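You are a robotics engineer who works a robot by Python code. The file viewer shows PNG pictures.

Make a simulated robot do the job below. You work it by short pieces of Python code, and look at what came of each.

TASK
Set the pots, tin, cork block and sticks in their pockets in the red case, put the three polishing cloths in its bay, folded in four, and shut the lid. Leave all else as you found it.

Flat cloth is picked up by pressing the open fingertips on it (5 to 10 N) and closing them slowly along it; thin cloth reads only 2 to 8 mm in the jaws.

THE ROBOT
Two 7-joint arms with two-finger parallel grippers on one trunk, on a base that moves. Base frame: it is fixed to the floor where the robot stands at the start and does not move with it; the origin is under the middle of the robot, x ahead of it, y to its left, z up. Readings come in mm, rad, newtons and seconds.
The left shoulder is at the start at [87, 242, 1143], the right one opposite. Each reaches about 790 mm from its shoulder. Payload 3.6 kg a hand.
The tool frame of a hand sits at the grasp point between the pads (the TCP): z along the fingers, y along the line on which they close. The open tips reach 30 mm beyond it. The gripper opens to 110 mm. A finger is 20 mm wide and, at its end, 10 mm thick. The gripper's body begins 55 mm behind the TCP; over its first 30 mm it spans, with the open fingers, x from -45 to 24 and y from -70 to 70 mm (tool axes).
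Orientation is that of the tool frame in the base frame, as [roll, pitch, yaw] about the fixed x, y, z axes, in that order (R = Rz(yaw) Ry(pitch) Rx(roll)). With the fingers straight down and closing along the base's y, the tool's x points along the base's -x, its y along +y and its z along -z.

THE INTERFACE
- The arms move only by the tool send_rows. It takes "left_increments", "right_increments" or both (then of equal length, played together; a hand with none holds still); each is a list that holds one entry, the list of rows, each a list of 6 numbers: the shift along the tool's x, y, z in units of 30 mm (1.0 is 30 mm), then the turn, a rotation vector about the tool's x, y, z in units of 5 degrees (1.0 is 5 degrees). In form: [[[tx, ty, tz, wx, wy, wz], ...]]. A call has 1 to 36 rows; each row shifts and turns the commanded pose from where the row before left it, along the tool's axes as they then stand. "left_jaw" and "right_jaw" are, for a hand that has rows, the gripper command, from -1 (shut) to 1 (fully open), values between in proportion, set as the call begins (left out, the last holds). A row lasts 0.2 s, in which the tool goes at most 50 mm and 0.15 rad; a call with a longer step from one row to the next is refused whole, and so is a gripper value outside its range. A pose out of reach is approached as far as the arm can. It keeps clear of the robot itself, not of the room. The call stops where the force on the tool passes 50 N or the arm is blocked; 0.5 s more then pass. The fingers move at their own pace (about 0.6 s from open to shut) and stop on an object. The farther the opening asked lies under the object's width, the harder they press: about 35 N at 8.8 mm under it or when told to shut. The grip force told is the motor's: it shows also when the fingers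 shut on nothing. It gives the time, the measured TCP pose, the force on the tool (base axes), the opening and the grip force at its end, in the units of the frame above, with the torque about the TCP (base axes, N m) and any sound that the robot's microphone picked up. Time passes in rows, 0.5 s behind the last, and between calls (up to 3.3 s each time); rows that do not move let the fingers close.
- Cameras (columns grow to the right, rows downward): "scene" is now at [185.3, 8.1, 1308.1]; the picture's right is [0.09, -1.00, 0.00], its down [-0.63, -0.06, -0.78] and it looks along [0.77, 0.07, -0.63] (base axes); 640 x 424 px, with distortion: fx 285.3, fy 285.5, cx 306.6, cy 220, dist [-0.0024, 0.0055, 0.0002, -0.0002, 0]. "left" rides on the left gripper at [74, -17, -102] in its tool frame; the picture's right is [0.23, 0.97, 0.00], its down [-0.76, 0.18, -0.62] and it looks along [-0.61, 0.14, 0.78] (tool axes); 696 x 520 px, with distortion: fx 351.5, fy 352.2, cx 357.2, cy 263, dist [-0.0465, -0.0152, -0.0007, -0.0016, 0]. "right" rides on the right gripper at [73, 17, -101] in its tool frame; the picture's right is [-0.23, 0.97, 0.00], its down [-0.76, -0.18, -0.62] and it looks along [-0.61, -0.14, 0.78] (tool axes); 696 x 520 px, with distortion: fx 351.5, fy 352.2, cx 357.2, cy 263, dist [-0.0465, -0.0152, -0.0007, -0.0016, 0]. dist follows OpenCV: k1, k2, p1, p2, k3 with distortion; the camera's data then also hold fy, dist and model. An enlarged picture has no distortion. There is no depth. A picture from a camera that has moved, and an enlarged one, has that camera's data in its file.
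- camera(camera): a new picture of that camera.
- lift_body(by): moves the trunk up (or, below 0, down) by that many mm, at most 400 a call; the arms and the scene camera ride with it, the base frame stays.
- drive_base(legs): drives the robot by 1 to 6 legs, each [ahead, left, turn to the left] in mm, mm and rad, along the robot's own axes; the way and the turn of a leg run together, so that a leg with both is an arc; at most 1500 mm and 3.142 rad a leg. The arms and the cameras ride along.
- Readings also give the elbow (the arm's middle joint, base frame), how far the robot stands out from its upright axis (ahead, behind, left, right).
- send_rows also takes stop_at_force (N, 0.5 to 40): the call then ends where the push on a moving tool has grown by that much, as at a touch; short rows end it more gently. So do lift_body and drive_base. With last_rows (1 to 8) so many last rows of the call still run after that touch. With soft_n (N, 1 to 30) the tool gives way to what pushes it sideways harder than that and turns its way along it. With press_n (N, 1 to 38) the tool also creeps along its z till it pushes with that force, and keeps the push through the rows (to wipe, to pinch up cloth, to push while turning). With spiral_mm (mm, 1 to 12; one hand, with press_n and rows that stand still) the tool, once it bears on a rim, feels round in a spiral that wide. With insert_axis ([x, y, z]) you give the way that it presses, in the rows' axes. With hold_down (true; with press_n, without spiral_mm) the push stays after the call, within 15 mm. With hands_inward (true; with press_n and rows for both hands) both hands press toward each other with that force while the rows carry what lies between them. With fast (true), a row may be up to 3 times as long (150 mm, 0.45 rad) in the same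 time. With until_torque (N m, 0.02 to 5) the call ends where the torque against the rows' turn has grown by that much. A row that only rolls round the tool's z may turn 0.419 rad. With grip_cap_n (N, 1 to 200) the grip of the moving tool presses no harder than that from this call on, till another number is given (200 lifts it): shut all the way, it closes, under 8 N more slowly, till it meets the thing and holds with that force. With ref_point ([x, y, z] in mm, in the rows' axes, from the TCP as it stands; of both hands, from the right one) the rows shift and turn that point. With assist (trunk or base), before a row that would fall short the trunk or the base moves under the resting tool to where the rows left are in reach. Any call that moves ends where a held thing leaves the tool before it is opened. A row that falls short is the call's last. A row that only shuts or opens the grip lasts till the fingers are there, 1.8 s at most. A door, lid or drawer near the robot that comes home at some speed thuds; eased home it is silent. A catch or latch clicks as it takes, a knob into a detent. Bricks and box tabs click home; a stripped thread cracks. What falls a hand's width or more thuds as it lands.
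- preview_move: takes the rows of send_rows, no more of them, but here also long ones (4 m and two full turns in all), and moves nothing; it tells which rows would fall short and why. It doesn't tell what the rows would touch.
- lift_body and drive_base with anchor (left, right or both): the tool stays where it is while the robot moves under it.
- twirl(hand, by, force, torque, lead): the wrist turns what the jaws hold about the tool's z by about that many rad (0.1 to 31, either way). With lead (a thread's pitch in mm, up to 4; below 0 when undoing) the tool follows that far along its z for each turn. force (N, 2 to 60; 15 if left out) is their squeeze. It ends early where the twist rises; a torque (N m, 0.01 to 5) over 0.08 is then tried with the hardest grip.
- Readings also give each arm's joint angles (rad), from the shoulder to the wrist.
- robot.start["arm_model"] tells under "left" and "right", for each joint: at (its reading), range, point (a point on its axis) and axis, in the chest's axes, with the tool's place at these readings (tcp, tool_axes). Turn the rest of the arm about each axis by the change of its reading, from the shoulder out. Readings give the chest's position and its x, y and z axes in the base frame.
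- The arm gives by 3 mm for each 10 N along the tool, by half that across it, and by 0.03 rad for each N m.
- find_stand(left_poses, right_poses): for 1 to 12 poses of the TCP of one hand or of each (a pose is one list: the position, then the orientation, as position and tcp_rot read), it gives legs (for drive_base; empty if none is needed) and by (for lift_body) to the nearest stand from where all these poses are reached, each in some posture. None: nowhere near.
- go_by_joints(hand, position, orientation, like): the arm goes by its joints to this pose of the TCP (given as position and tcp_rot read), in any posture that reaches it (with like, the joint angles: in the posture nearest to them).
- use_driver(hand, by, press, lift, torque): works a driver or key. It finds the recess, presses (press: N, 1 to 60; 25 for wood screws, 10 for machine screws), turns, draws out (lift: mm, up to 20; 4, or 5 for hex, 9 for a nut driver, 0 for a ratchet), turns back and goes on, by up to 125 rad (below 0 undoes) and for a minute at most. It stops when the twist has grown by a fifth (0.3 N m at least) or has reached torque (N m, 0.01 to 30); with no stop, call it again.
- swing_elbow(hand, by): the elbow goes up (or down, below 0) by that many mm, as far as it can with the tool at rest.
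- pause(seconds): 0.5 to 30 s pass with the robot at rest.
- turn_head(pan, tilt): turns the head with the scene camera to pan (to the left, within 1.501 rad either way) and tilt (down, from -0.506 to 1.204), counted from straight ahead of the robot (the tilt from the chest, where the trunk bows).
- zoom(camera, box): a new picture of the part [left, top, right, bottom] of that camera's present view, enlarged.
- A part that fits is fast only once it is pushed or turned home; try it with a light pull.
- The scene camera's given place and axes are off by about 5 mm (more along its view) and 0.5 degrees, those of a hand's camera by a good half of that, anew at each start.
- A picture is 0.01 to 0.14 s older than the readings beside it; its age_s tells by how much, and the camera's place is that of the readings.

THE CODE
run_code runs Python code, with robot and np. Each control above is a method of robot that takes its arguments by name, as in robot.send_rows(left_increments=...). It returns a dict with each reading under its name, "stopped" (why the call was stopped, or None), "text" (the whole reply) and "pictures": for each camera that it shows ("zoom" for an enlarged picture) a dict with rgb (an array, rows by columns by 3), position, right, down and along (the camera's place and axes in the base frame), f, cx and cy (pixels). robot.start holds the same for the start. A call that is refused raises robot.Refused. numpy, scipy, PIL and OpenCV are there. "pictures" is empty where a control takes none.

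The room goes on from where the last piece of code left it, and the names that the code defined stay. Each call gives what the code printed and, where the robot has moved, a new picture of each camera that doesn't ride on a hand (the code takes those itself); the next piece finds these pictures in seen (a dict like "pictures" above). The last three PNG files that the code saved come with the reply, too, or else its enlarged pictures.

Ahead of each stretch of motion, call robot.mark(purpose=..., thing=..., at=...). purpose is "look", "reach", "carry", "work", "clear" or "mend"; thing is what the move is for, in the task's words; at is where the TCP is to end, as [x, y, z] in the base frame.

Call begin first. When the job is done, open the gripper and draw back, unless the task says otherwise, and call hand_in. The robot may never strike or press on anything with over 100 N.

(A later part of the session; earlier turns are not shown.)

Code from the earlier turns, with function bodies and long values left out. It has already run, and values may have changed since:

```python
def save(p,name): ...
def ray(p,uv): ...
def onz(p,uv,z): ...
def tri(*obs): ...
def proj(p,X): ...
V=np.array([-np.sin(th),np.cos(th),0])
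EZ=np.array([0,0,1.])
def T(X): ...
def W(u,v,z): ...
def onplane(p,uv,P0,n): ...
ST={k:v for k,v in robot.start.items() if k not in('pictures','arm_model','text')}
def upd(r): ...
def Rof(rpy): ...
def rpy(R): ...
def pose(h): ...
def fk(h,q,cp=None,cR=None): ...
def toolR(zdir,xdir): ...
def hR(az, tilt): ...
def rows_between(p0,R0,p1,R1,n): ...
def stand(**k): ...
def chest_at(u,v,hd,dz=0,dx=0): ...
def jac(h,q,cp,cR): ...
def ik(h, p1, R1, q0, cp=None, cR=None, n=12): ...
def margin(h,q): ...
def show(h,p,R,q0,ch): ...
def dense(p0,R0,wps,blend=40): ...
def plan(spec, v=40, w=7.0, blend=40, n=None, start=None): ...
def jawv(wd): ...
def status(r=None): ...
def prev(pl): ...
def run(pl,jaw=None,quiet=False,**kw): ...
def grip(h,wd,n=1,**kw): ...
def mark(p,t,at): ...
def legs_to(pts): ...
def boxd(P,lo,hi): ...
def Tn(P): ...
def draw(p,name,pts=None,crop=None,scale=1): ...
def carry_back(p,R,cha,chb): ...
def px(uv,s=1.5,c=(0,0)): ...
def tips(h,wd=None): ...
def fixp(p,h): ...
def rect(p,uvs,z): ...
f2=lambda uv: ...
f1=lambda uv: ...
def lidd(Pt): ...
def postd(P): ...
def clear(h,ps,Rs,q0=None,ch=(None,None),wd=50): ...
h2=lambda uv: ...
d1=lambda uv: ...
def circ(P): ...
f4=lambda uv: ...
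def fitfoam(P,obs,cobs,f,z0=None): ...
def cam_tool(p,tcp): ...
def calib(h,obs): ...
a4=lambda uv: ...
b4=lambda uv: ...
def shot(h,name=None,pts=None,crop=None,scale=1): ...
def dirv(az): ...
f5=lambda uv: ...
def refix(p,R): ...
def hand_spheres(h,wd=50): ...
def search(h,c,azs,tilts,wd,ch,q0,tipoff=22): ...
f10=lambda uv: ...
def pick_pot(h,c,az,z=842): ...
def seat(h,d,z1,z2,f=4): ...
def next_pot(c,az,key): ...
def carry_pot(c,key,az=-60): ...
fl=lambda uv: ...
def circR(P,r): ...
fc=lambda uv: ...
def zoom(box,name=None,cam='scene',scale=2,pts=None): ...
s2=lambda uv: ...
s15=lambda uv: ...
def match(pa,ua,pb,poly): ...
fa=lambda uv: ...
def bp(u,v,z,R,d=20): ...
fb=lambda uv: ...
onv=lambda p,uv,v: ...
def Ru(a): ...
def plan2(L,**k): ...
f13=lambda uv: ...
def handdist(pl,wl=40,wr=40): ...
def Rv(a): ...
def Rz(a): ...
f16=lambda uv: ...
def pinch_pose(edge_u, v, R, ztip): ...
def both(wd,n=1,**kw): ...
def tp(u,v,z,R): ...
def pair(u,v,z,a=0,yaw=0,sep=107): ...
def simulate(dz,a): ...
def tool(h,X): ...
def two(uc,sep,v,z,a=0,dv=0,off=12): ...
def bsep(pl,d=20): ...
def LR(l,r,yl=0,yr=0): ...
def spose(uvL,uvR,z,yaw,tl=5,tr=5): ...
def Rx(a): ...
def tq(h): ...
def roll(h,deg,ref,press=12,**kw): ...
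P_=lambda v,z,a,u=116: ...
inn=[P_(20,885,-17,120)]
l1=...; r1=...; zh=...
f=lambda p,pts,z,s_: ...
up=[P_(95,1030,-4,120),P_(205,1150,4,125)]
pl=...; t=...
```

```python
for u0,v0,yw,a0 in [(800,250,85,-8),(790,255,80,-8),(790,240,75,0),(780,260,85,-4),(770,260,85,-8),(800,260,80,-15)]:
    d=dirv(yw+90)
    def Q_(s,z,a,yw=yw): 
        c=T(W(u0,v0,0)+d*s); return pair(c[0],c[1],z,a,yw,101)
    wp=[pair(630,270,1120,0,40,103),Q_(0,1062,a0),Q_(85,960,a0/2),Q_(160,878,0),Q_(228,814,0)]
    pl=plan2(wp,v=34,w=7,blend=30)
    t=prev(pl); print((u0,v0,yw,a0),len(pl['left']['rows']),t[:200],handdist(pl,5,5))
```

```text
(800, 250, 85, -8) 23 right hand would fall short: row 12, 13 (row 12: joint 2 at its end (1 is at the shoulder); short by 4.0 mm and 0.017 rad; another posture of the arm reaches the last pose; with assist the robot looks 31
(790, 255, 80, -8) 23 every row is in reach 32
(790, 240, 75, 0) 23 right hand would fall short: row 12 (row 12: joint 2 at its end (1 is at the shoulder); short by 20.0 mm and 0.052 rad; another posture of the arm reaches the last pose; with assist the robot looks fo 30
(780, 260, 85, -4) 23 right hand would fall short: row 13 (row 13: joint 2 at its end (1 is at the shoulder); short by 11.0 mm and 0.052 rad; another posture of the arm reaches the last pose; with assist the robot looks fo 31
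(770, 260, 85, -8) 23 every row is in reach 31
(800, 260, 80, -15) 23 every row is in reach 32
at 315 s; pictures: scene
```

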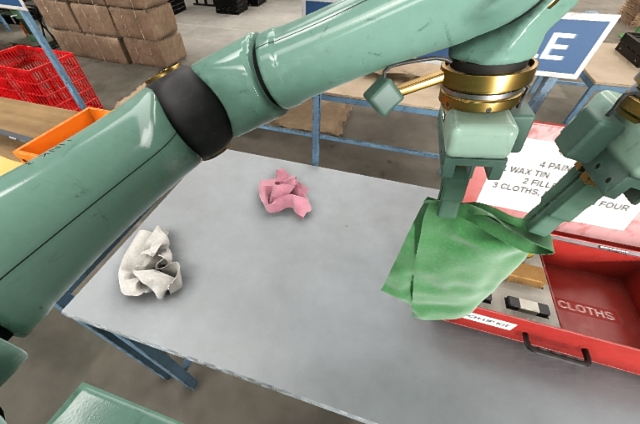

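```python
for u0,v0,yw,a0 in [(795,240,84,-16),(790,245,82,-14),(790,255,80,-8)]:
    d=dirv(yw+90)
    def Q_(s,z,a,yw=yw): 
        c=T(W(u0,v0,0)+d*s); return pair(c[0],c[1],z,a,yw,101)
    wp=[pair(630,265,1120,0,40,103),Q_(0,1062,a0),Q_(85,960,a0/2),Q_(160,878,0),Q_(222,812,5)]
    pl=plan2(wp,v=32,w=7,blend=30)
    t=prev(pl); print((u0,v0,yw,a0),len(pl['left']['rows']),t[:200],handdist(pl,5,5))
    if t.startswith('every'): break
for h in('left','right'): print(clear(h,pl[h]['p'],pl[h]['R'],wd=5).round(2))
mark('mend','green polishing cloth',wp[-1][1][0])
r=run(pl)
zh=zoom([220,190,440,370],'zh.png',scale=2)
l1=shot('left','l1.png',scale=1.5); r1=shot('right','r1.png',scale=1.5)
```

```text
(795, 240, 84, -16) 24 every row is in reach 32
left lid/hand 318 lid/arm 358 case 124 table 14 post 395 | J4 margin 0.27 err 0
[ 1.03  0.25 -1.6   1.76  1.29 -1.69  1.97]
right lid/hand 142 lid/arm 207 case 73 table 14 post 266 | J2 margin 0.06 err 0
[ 1.35  0.05 -1.83  1.03 -2.08  1.58  0.66]
left T [582.1 317.4 841.9] F [-0.2, -2.9, -0.1] w 5.0 g 20.7 q [1.03, 0.25, -1.6, 1.76, 1.29, -1.69, 1.98] elb [ 888.  378. 1064.]
right T [570.5 208.4 840.7] F [0.0, 3.2, 0.8] w 2.3 g 21.6 q [1.36, 0.05, -1.85, 1.04, -2.04, 1.56, 0.68] elb [ 368.  332. 1145.]
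base [599. 686.] -90.2 chest [1006.9, 813.6, 1249.9]
>> left joints allow a turn about the tool's z of: [5.061, -1.396]
>> right joints allow a turn about the tool's z of: [2.618, -3.665]
at 321 s; pictures: scene, zh.png, l1.png, r1.png
```

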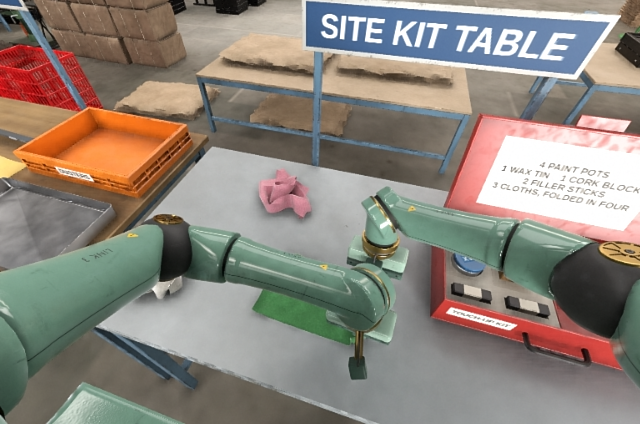

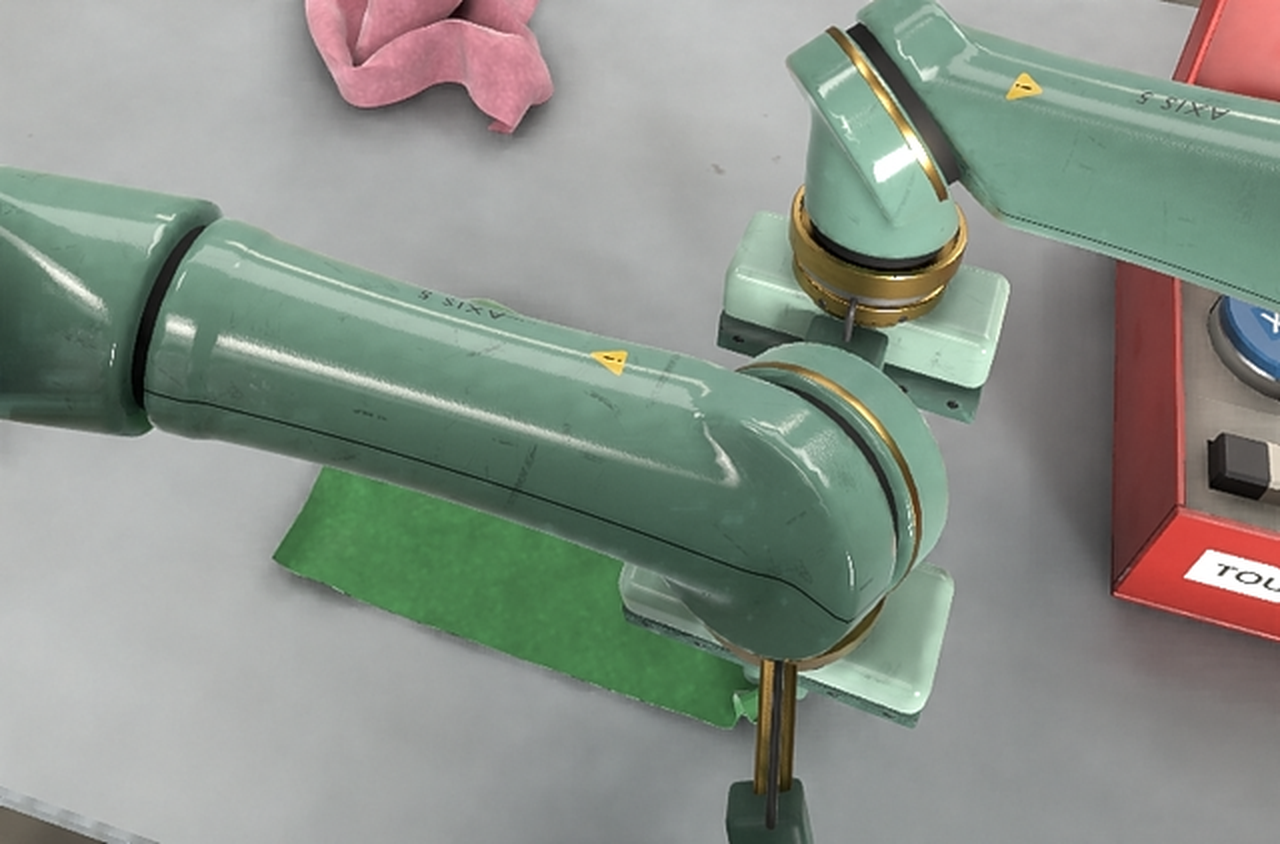

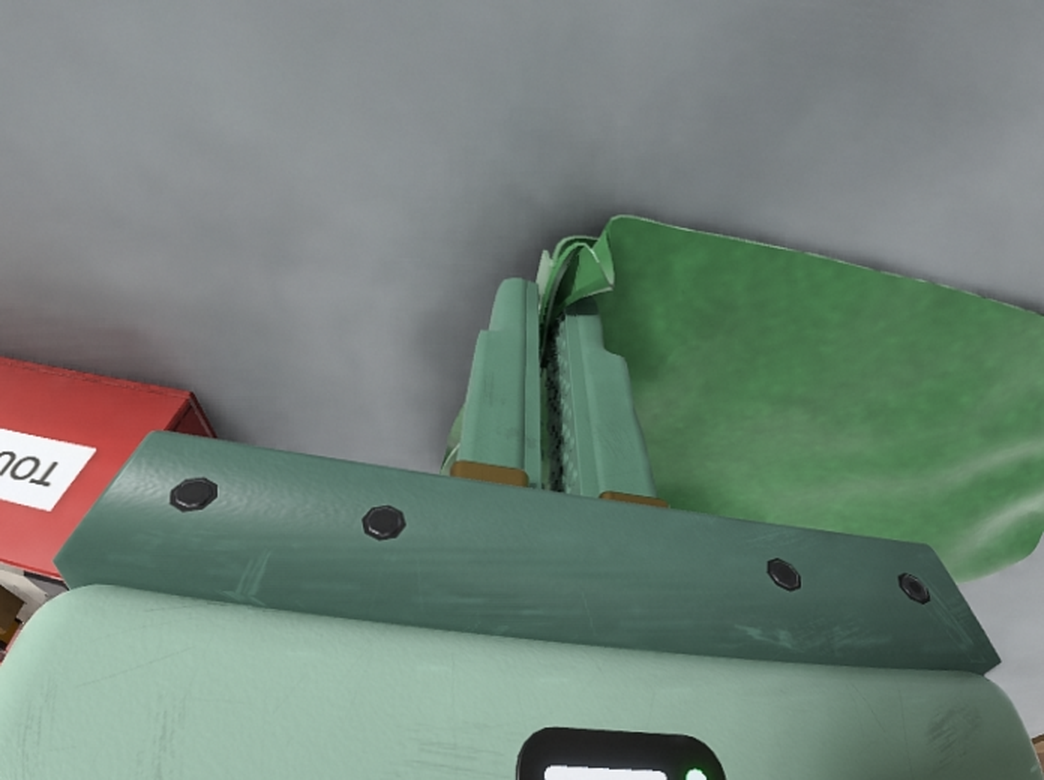

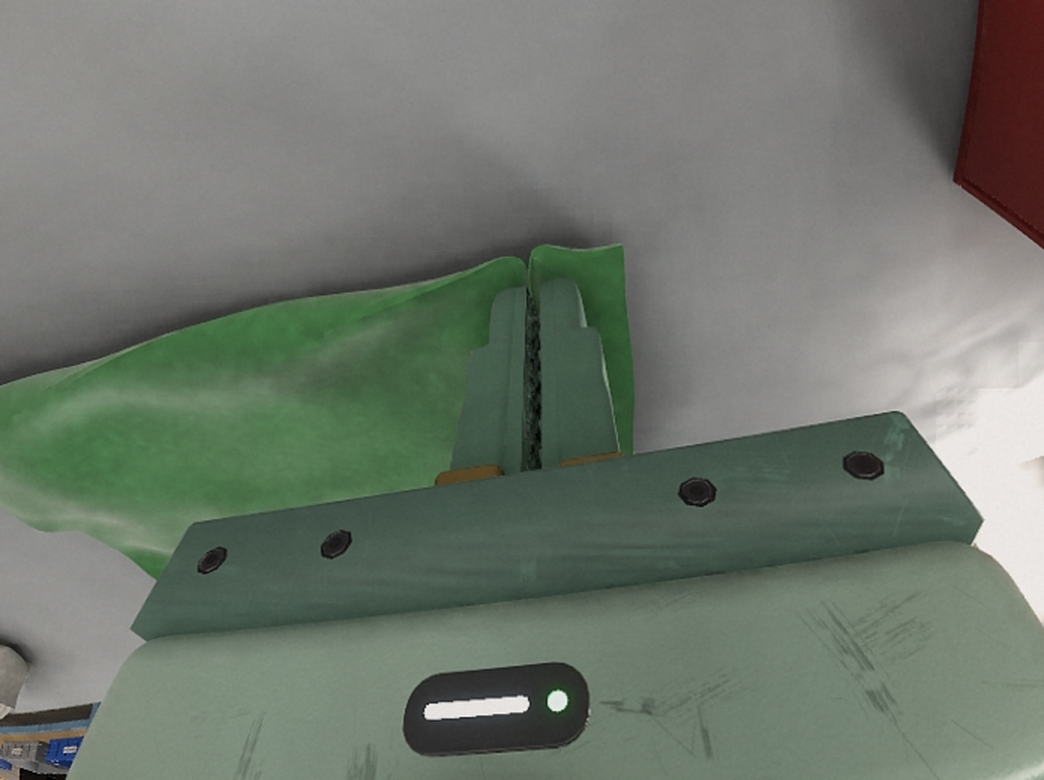

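```python
pL,RLc=pose('left'); pR,RRc=pose('right')
mark('clear','green polishing cloth',W(520,300,930))
r=both(22,1)
pl=plan({'left':[(pL+EZ*50+V*5,RLc),(W(730,345,945),hR(-150,5)),(W(860,345,930),hR(-215,8))],'right':[(pR+EZ*50,RRc),(W(530,250,940),hR(-295,5)),(W(510,300,930),hR(-315,5))]},v=36,w=8,blend=30)
t=prev(pl); print(len(pl['left']['rows']),t[:300],handdist(pl,42,42))
for h in('left','right'): print(clear(h,pl[h]['p'],pl[h]['R'],wd=42).round(2))
if t.startswith('every'):
    r=run(pl,jaw={'left':42,'right':42})
    zh=zoom([220,200,420,370],'zh.png',scale=2)
    l1=shot('left','l1.png',scale=1.5); r1=shot('right','r1.png',scale=1.5)
```

```text
18 every row is in reach 40
left lid/hand 320 lid/arm 359 case 124 table 13 post 492 | J4 margin 0.25 err 0
[ 1.07  1.16 -1.36  2.19  1.81 -1.65 -0.67]
right lid/hand 141 lid/arm 206 case 72 table 13 post 321 | J2 margin 0.44 err 0
[ 1.42  0.53 -1.71  1.93 -2.28  1.62  1.73]
left T [860.3 342.7 929.9] F [-0.7, 0.2, 0.0] w 42.2 g 0.2 q [1.09, 1.15, -1.38, 2.18, 1.82, -1.65, -0.68] elb [1112.  495. 1170.]
right T [510.2 300.3 930.2] F [-0.2, 0.6, 0.8] w 42.2 g 0.3 q [1.4, 0.53, -1.67, 1.94, -2.31, 1.66, 1.71] elb [ 221.  355. 1168.]
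base [599. 686.] -90.2 chest [1007.1, 813.8, 1249.2]
>> left joints allow a turn about the tool's z of: [2.269, -3.665]
>> right joints allow a turn about the tool's z of: [1.745, -4.887]
at 326 s; pictures: scene, zh.png, l1.png, r1.png
```

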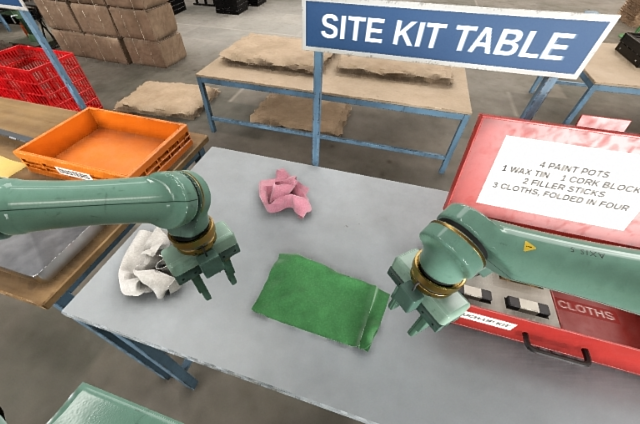

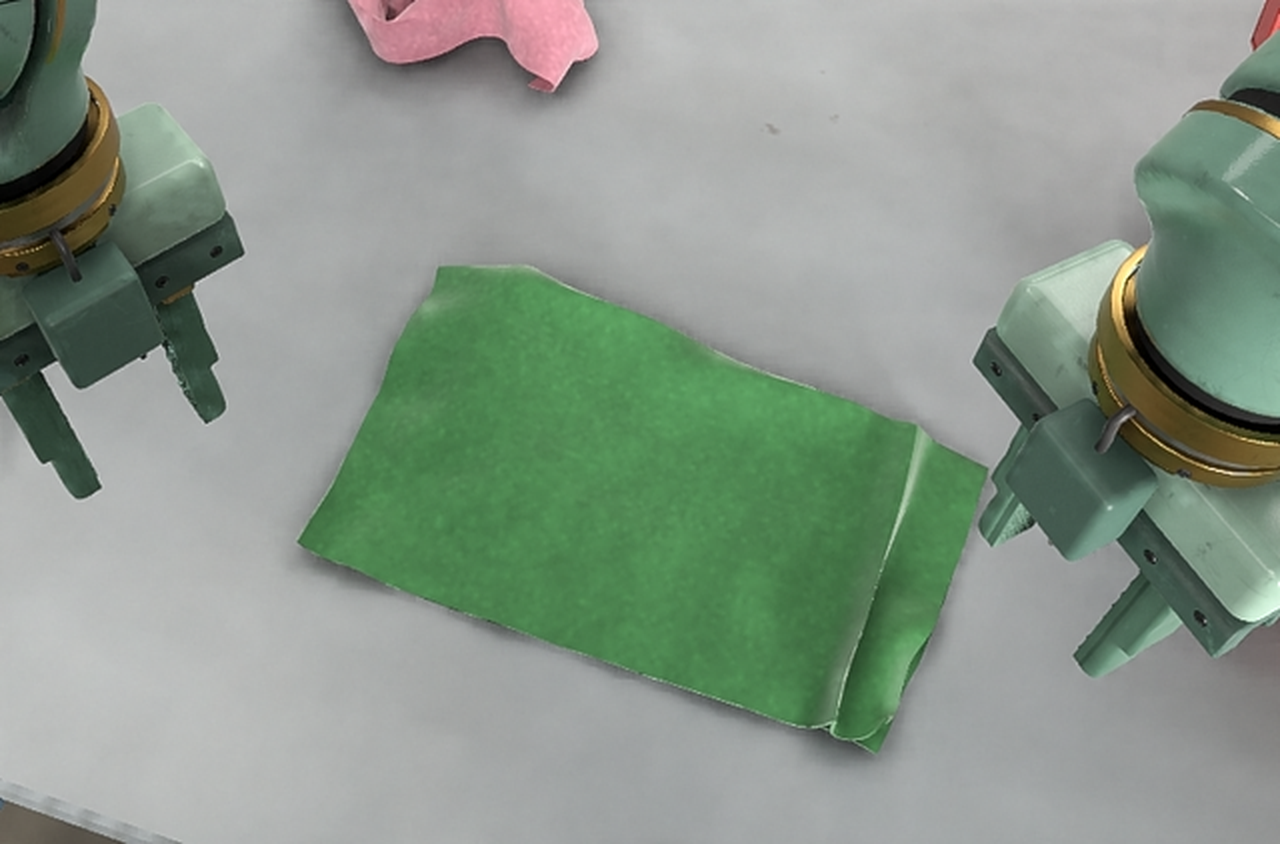

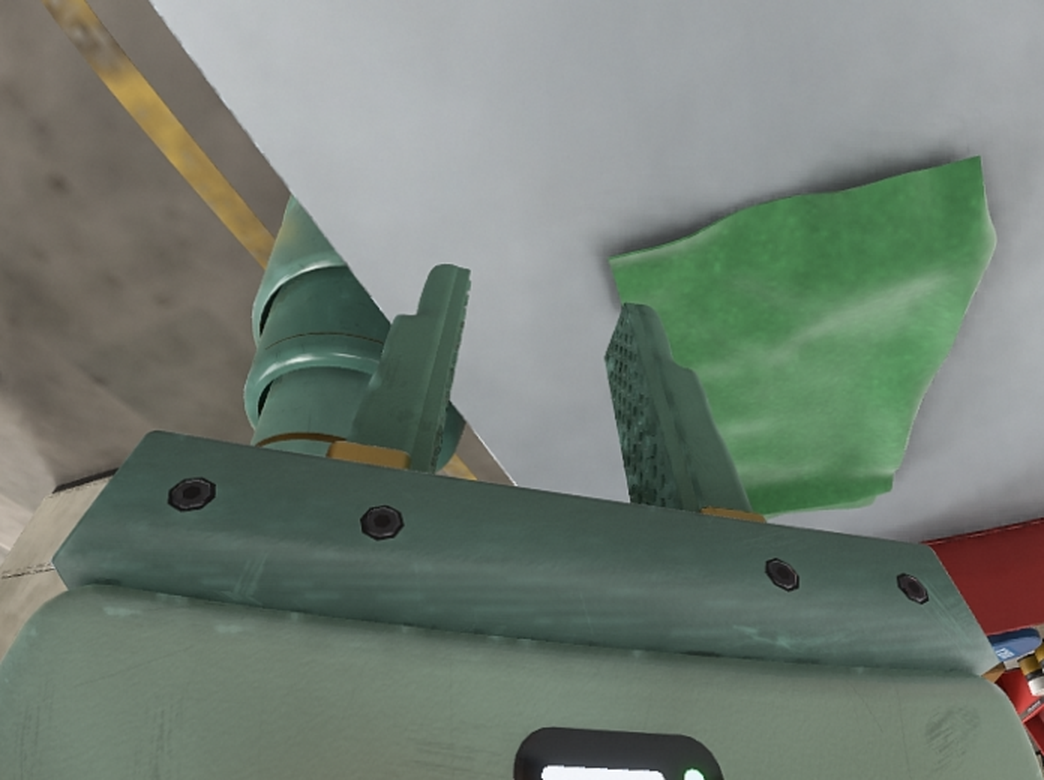

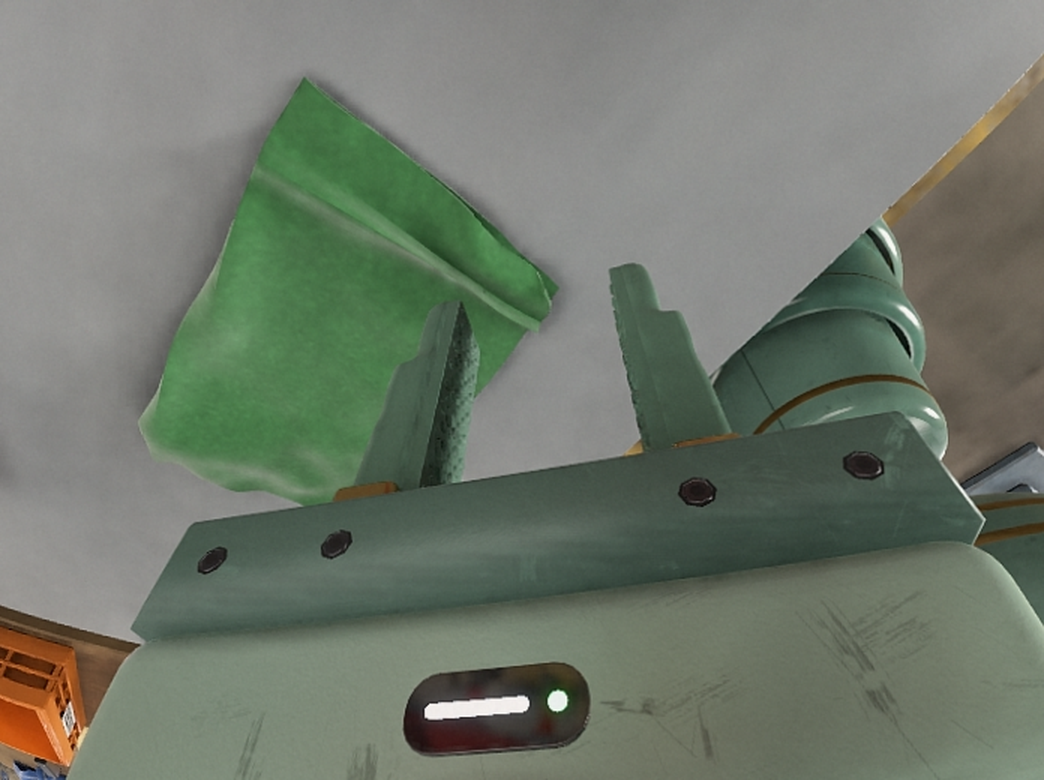

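```python
zr=zoom([290,120,410,250],'zr.png',cam='right',scale=1.5)
z2=zoom([345,310,385,360],'z2.png',scale=1.5)
print('head',f(zh,[(298,543),(438,267),(990,468),(878,754),(830,725),(600,660)],800,2))
print('left A',f(l1,[(609,258),(980,157)],802,1.5),'right',f(r1,[(304,78),(559,289),(538,330)],800,1.5))
X,e=tri((zh,px((298,543),2)),(l1,px((609,258)))); print('A',T(X).round(1),e)
```

```text
head [[815, 330], [808, 174], [527, 204], [557, 342], [577, 337], [674, 339]]
left A [[808, 333], [802, 175]] right [[523, 203], [551, 340], [578, 345]]
A [812.3 332.6 809. ] [0.2, 0.2]
at 326 s; pictures: zr.png, z2.png
```

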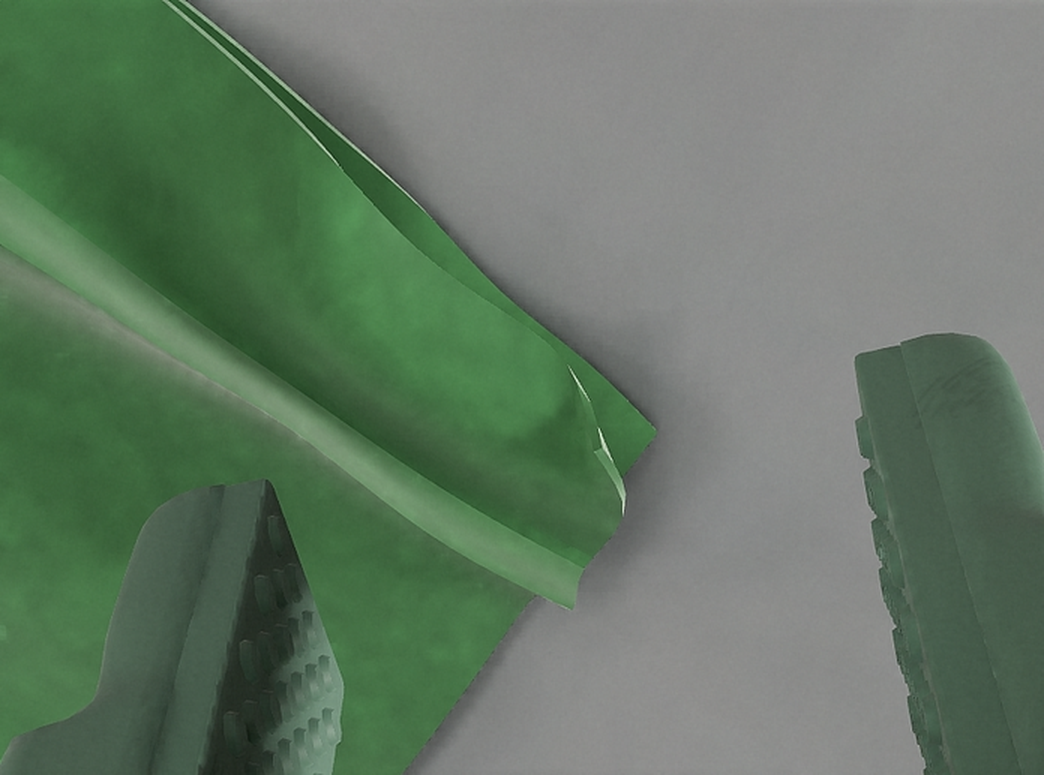

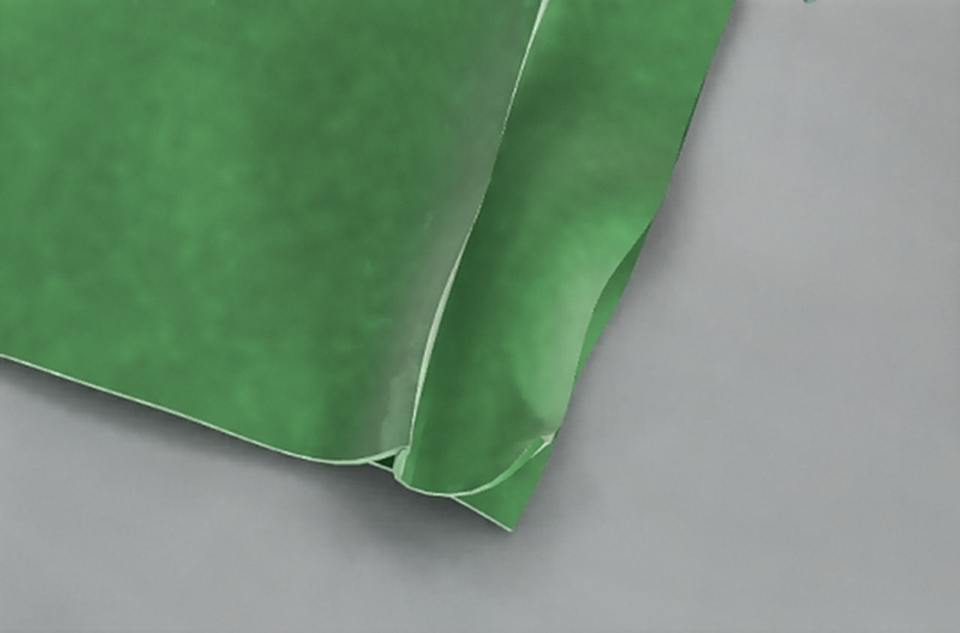

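```python
for n,a,b in [('D tip',(545,436),(597,450)),('pleat top',(406,448),(573,607)),('C',(512,531),(656,431)),('edge low',(450,496),(622,520))]:
    X,e=tri((z2,px(a)),(zr,px(b))); print(n,T(X).round(1),e, 'on right ray z=805:',T(onz(zr,px(b),805)).round(1))
print('pleat line',f(zr,[(573,607),(400,505),(250,400),(100,310)],811,1.5))
print('top end edge',f(zr,[(568,365),(470,290),(400,230),(340,165)],805,1.5))
zl=zoom([380,80,680,300],'zl.png',cam='left',scale=1.5)
```

```text
D tip [554.1 331.3 807.8] [1.6, 1.6] on right ray z=805: [554.2 333.3 805. ]
pleat top [574.7 340.5 810.1] [1.8, 1.8] on right ray z=805: [576.3 343.6 805. ]
C [555.2 341.7 793. ] [1.6, 1.6] on right ray z=805: [548.  338.1 805. ]
edge low [565.8 342.3 800.2] [2.2, 2.2] on right ray z=805: [561.3 341.6 805. ]
pleat line [[573, 341], [571, 314], [567, 292], [565, 272]]
top end edge [[546, 324], [544, 309], [541, 298], [538, 288]]
at 326 s; pictures: zl.png
```

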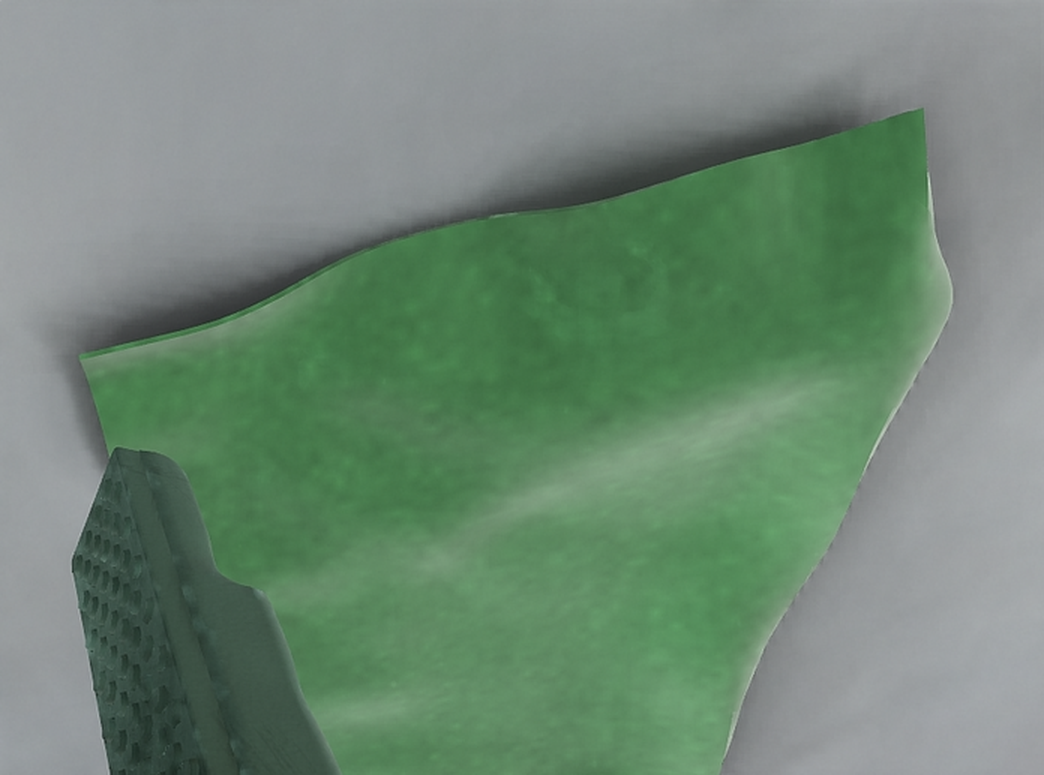

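```python
gl=tp(799,321,818,hR(-225,0)); gr=tp(549.5,327.8,818,hR(-338,0))
pl=plan({'left':[(gl[0]+EZ*25,gl[1]),gl],'right':[(gr[0]+EZ*25,gr[1]),gr]},v=30,blend=20)
t=prev(pl); print(len(pl['left']['rows']),t[:300],handdist(pl,42,42))
for h in('left','right'): print(clear(h,pl[h]['p'],pl[h]['R'],wd=42).round(2))
if t.startswith('every'):
    mark('reach','green polishing cloth, top layer corners',gr[0]-EZ*18)
    r=run(pl,jaw={'left':42,'right':32})
    zl=zoom([220,90,470,290],'zl.png',cam='left',scale=1.5); zr=zoom([220,90,470,290],'zr.png',cam='right',scale=1.5)
```

```text
6 every row is in reach 130
left lid/hand 418 lid/arm 453 case 308 table 22 post 478 | J4 margin 0.34 err 0
[ 0.99  0.84 -1.48  2.01  1.49 -1.66 -0.65]
right lid/hand 259 lid/arm 304 case 89 table 22 post 430 | J5 margin 0.27 err 0
[ 1.19  0.37 -1.72  1.82 -2.59  1.66  2.22]
left T [798.5 321.5 848.1] F [-0.4, -0.3, 0.0] w 42.2 g 0.1 q [0.99, 0.84, -1.48, 2.01, 1.48, -1.66, -0.65] elb [1051.  446. 1106.]
right T [550.  327.8 848.3] F [-0.5, 0.4, 0.7] w 31.7 g 0.1 q [1.19, 0.36, -1.72, 1.82, -2.6, 1.67, 2.22] elb [ 271.  362. 1105.]
base [599. 686.] -90.2 chest [1007.2, 813.8, 1249.3]
>> left joints allow a turn about the tool's z of: [2.269, -3.665]
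>> right joints allow a turn about the tool's z of: [1.047, -5.76]
at 327 s; pictures: scene, zl.png, zr.png
```

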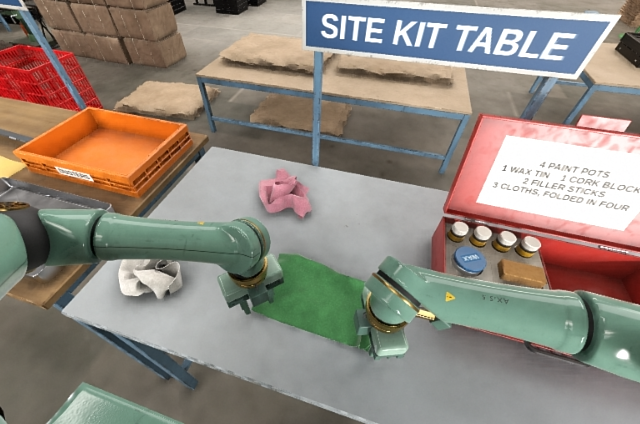

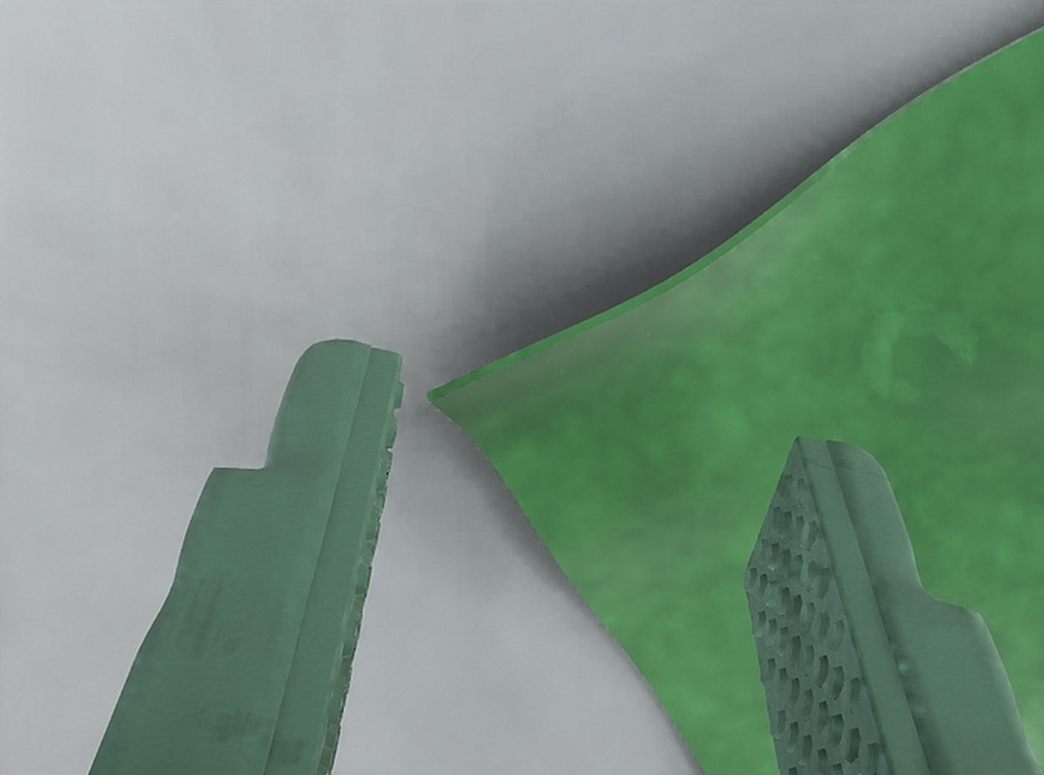

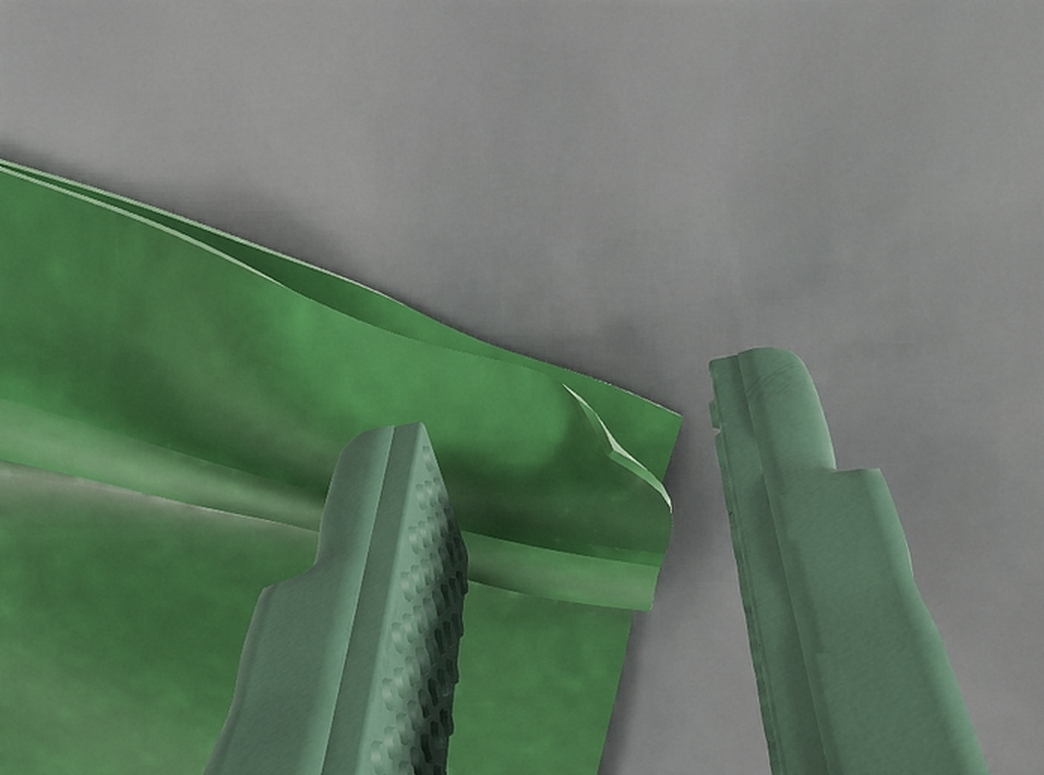

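```python
for z in (803,808): print('A',z,tool('left',onz(zl,px((428,398)),z)))
for n,a,z in [('C',(682,416),797.5),('D tip',(612,455),809),('D tip',(612,455),813),('edge',(672,510),803),('pleat near',(652,610),812),('pleat',(470,583),812),('end edge',(380,333),803)]: print(n,z,tool('right',onz(zr,px(a),z)))
```

```text
A 803 [ -1.7 -17.5  45.1]
A 808 [  0.9 -17.6  40.1]
C 797.5 [-7.  11.7 50.8]
D tip 809 [-4.2  2.7 39.3]
D tip 813 [-2.   3.1 35.3]
edge 803 [-17.3   8.2  45.3]
pleat near 812 [-26.2   3.4  36.3]
pleat 812 [-16.6 -18.7  36.2]
end edge 803 [ 15.1 -21.5  45.2]
at 327 s; pictures: none, as the robot has not moved
```

```python
pL,RLc=pose('left'); pR,RRc=pose('right')
pl=plan({'left':[(pL+RLc@np.array([0,-1,17.5]),RLc)],'right':[(pR+RRc@np.array([-1,-1,18.5]),RRc)]},n=2)
r=run(pl,quiet=True)
Z=[[[0]*6]*2]
r=upd(robot.send_rows(left_increments=Z,right_increments=Z,press_n=7)); print(ST['left_contact_force'],ST['right_contact_force'])
r=both(0,6,press_n=7,grip_cap_n=7); status(r)
zl=zoom([220,90,470,290],'zl.png',cam='left',scale=1.5); zr=zoom([220,90,470,290],'zr.png',cam='right',scale=1.5)
```

```text
[0.5, 0.7, 5.6] [-1.3, 0.6, 5.8]
left T [798.6 322.1 831.1] F [-1.3, -0.2, 6.9] w 2.3 g 7.5 q [0.96, 0.83, -1.48, 1.97, 1.43, -1.62, -0.68] elb [1048.  449. 1097.]
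right T [551.9 327.2 830.4] F [1.5, 0.0, 5.7] w 2.6 g 12.1 q [1.15, 0.35, -1.73, 1.78, -2.62, 1.63, 2.22] elb [ 274.  366. 1095.]
base [599. 686.] -90.2 chest [1007.0, 814.4, 1249.3]
>> left joints allow a turn about the tool's z of: [2.269, -3.665]
>> right joints allow a turn about the tool's z of: [0.873, -5.76]
at 333 s; pictures: scene, zl.png, zr.png
```

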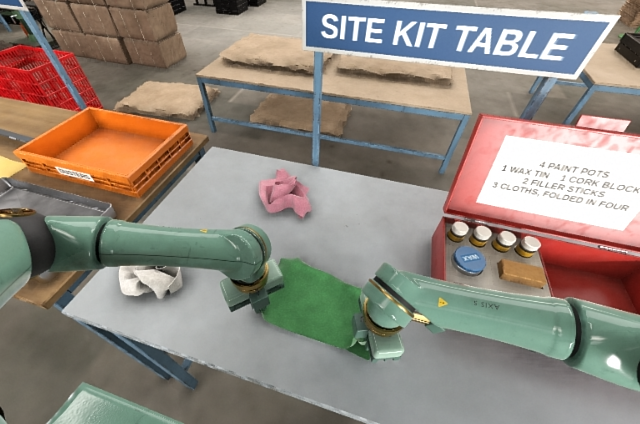

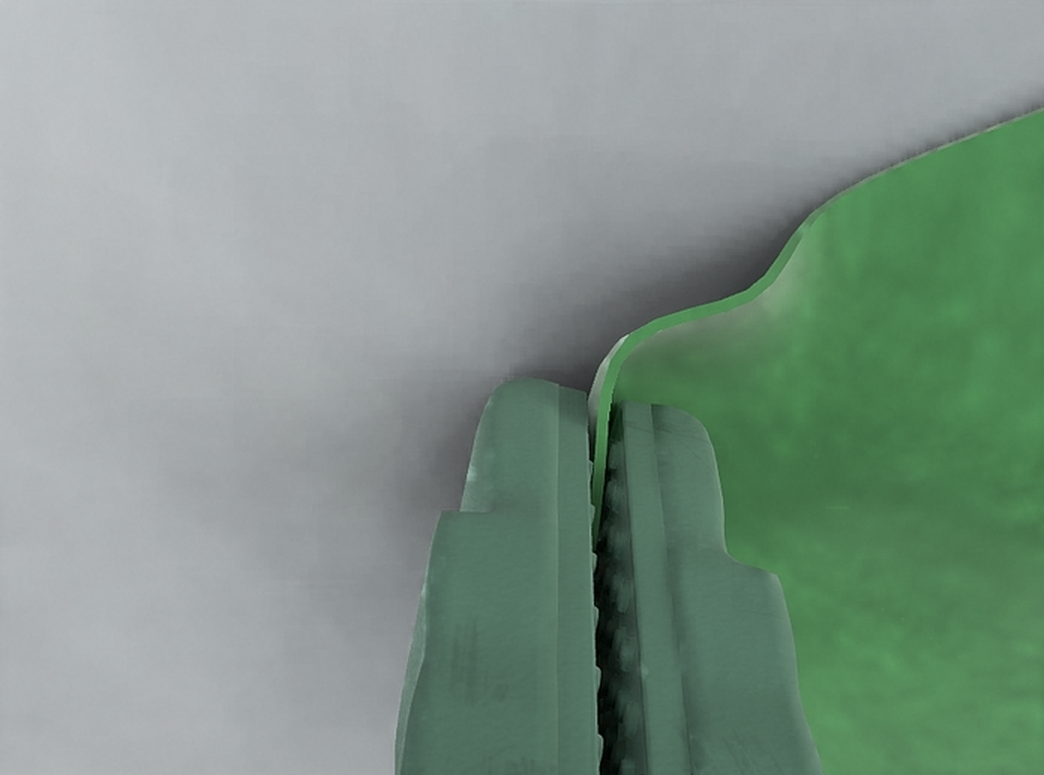

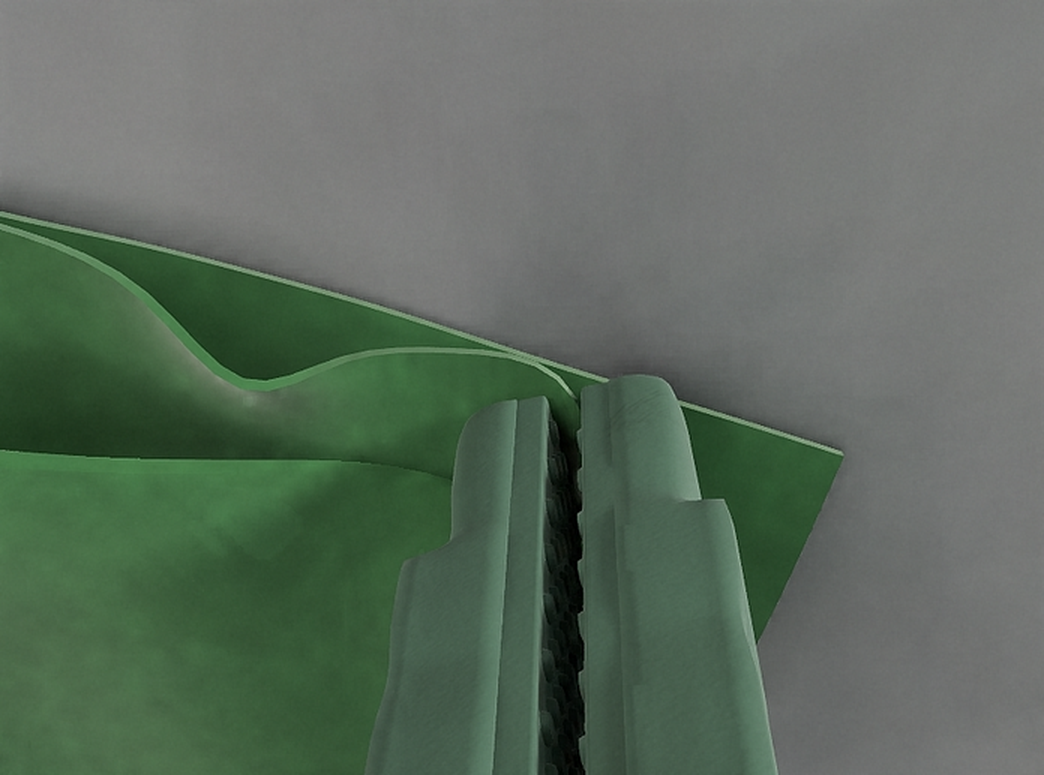

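```python
RL=hR(-180,40); RR=hR(-360,25)
def two(uc,sep,v,z,a=0,dv=0,off=0):
    dn=Ru(a)@(-EZ)
    (pl_,Rl),(pr_,Rr_)=bp(uc+sep/2,v+dv/2,z,Ru(a)@RL),bp(uc-sep/2,v-dv/2,z,Ru(a)@RR)
    return (pl_-dn*off,Rl),(pr_,Rr_)
pL,RLc=pose('left'); pR,RRc=pose('right')
w0=(bp(801,305,870,hR(-210,12)),bp(551,310,870,hR(-345,8)))
wp=[w0,two(680,254,225,965,0),two(682,256,118,950,0)]
pl=plan2(wp,v=28,w=7,blend=50)
t=prev(pl); print(len(pl['left']['rows']),t[:300],bsep(pl))
for h in('left','right'): print(clear(h,pl[h]['p'],pl[h]['R'],wd=5).round(2))
if t.startswith('every'):
    mark('work','green polishing cloth, first fold',wp[-1][1][0])
    r=run(pl,grip_cap_n=25)
    zh=zoom([210,150,430,350],'zh.png',scale=2)
```

```text
14 every row is in reach [247. 247. 249. 250. 251. 251. 251. 252. 252. 253. 254. 255. 255. 256.
 256.]
left lid/hand 381 lid/arm 451 case 307 table 5 post 314 | J5 margin 0.53 err 0
[ 1.18  0.71 -1.14  1.13  2.33 -1.54 -0.88]
right lid/hand 114 lid/arm 144 case 79 table 4 post 258 | J5 margin 0.25 err 0
[ 1.29  0.32 -1.26  1.17 -2.1   1.54  1.86]
left T [824.8 117.9 961.9] F [-1.7, 0.4, 0.7] w 2.0 g 21.4 q [1.16, 0.71, -1.11, 1.13, 2.31, -1.54, -0.88] elb [1021.  398. 1136.]
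right T [544.7 118.2 964.8] F [-0.8, 1.5, 0.7] w 2.3 g 21.8 q [1.29, 0.32, -1.25, 1.17, -2.11, 1.54, 1.86] elb [ 281.  342. 1143.]
base [599. 686.] -90.2 chest [1007.0, 813.5, 1249.2]
>> left joints allow a turn about the tool's z of: [2.269, -4.189]
>> right joints allow a turn about the tool's z of: [1.222, -4.887]
at 336 s; pictures: scene, zh.png
```

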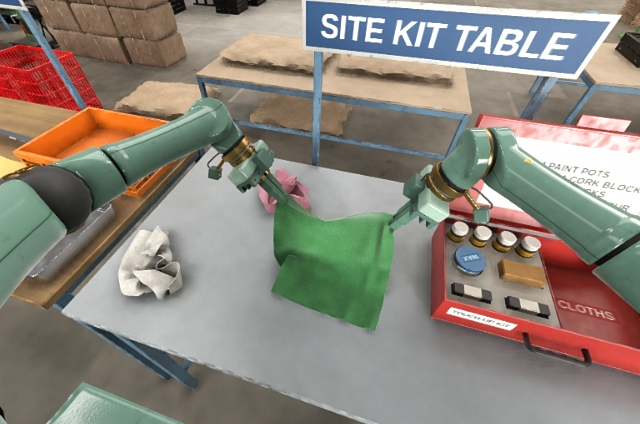

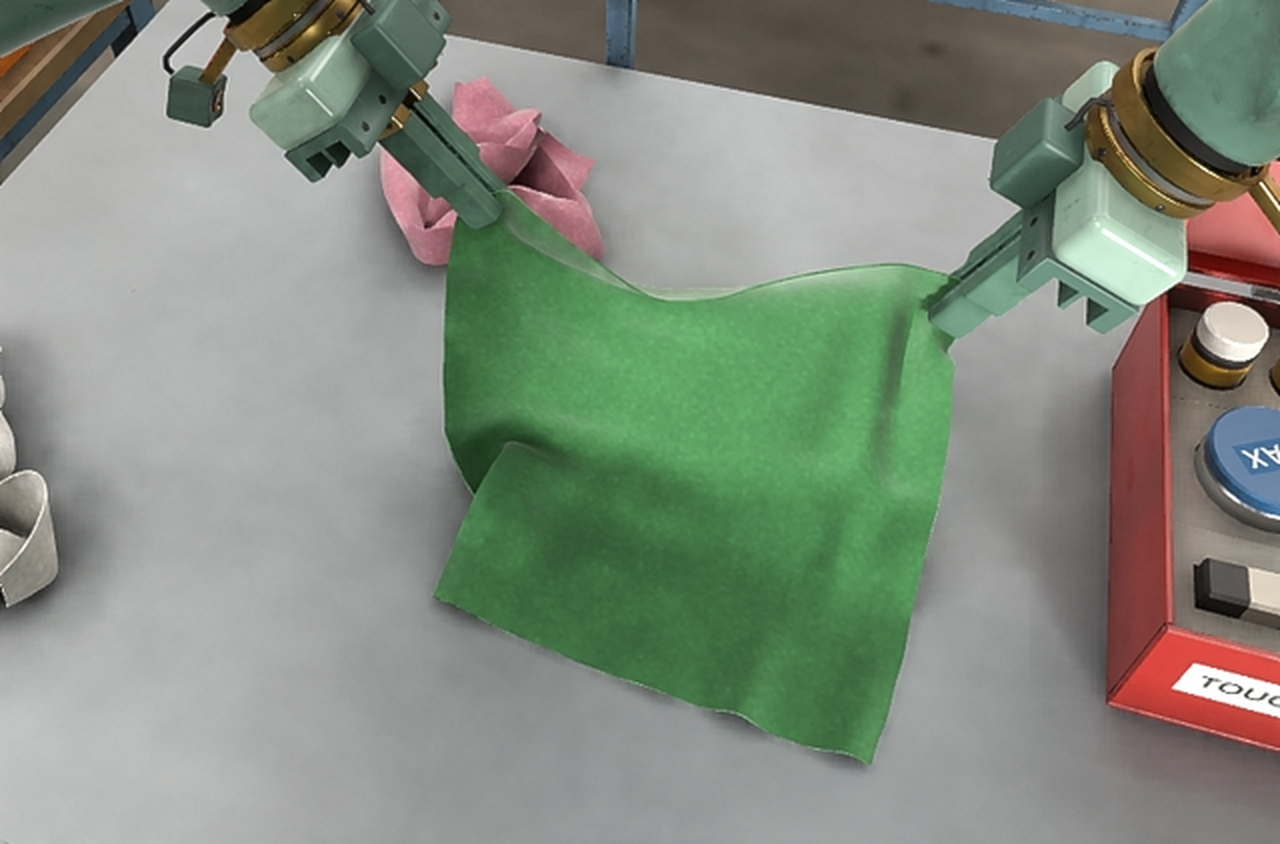

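```python
RL=hR(-180,45)
wp=[two(682,262,190,1060,0),two(682,266,285,1110,0)]
pl=plan2(wp,v=32,w=7,blend=50)
t=prev(pl); print(len(pl['left']['rows']),t[:300],bsep(pl))
if t.startswith('every'):
    mark('mend','green polishing cloth, first fold',wp[-1][1][0])
    r=run(pl)
    zh=zoom([190,130,430,350],'zh.png',scale=2)
    l1=shot('left','l1.png',scale=1); r1=shot('right','r1.png',scale=1)
```

```text
9 every row is in reach [259. 259. 260. 261. 261. 262. 263. 264. 265. 266.]
left T [ 828.1  284.5 1124. ] F [-1.6, 0.1, 0.5] w 2.0 g 21.7 q [1.23, 1.27, -1.02, 2.04, 2.53, -1.46, -0.48] elb [1130.  515. 1211.]
right T [ 540.2  284.5 1128.1] F [-0.7, 1.2, 0.9] w 2.3 g 22.0 q [1.44, 0.6, -1.12, 2.05, -2.09, 1.83, 2.41] elb [ 200.  359. 1198.]
base [599. 686.] -90.2 chest [1007.2, 813.3, 1248.1]
>> left joints allow a turn about the tool's z of: [3.491, -3.665]
>> right joints allow a turn about the tool's z of: [1.047, -5.411]
at 340 s; pictures: scene, zh.png, l1.png, r1.png
```

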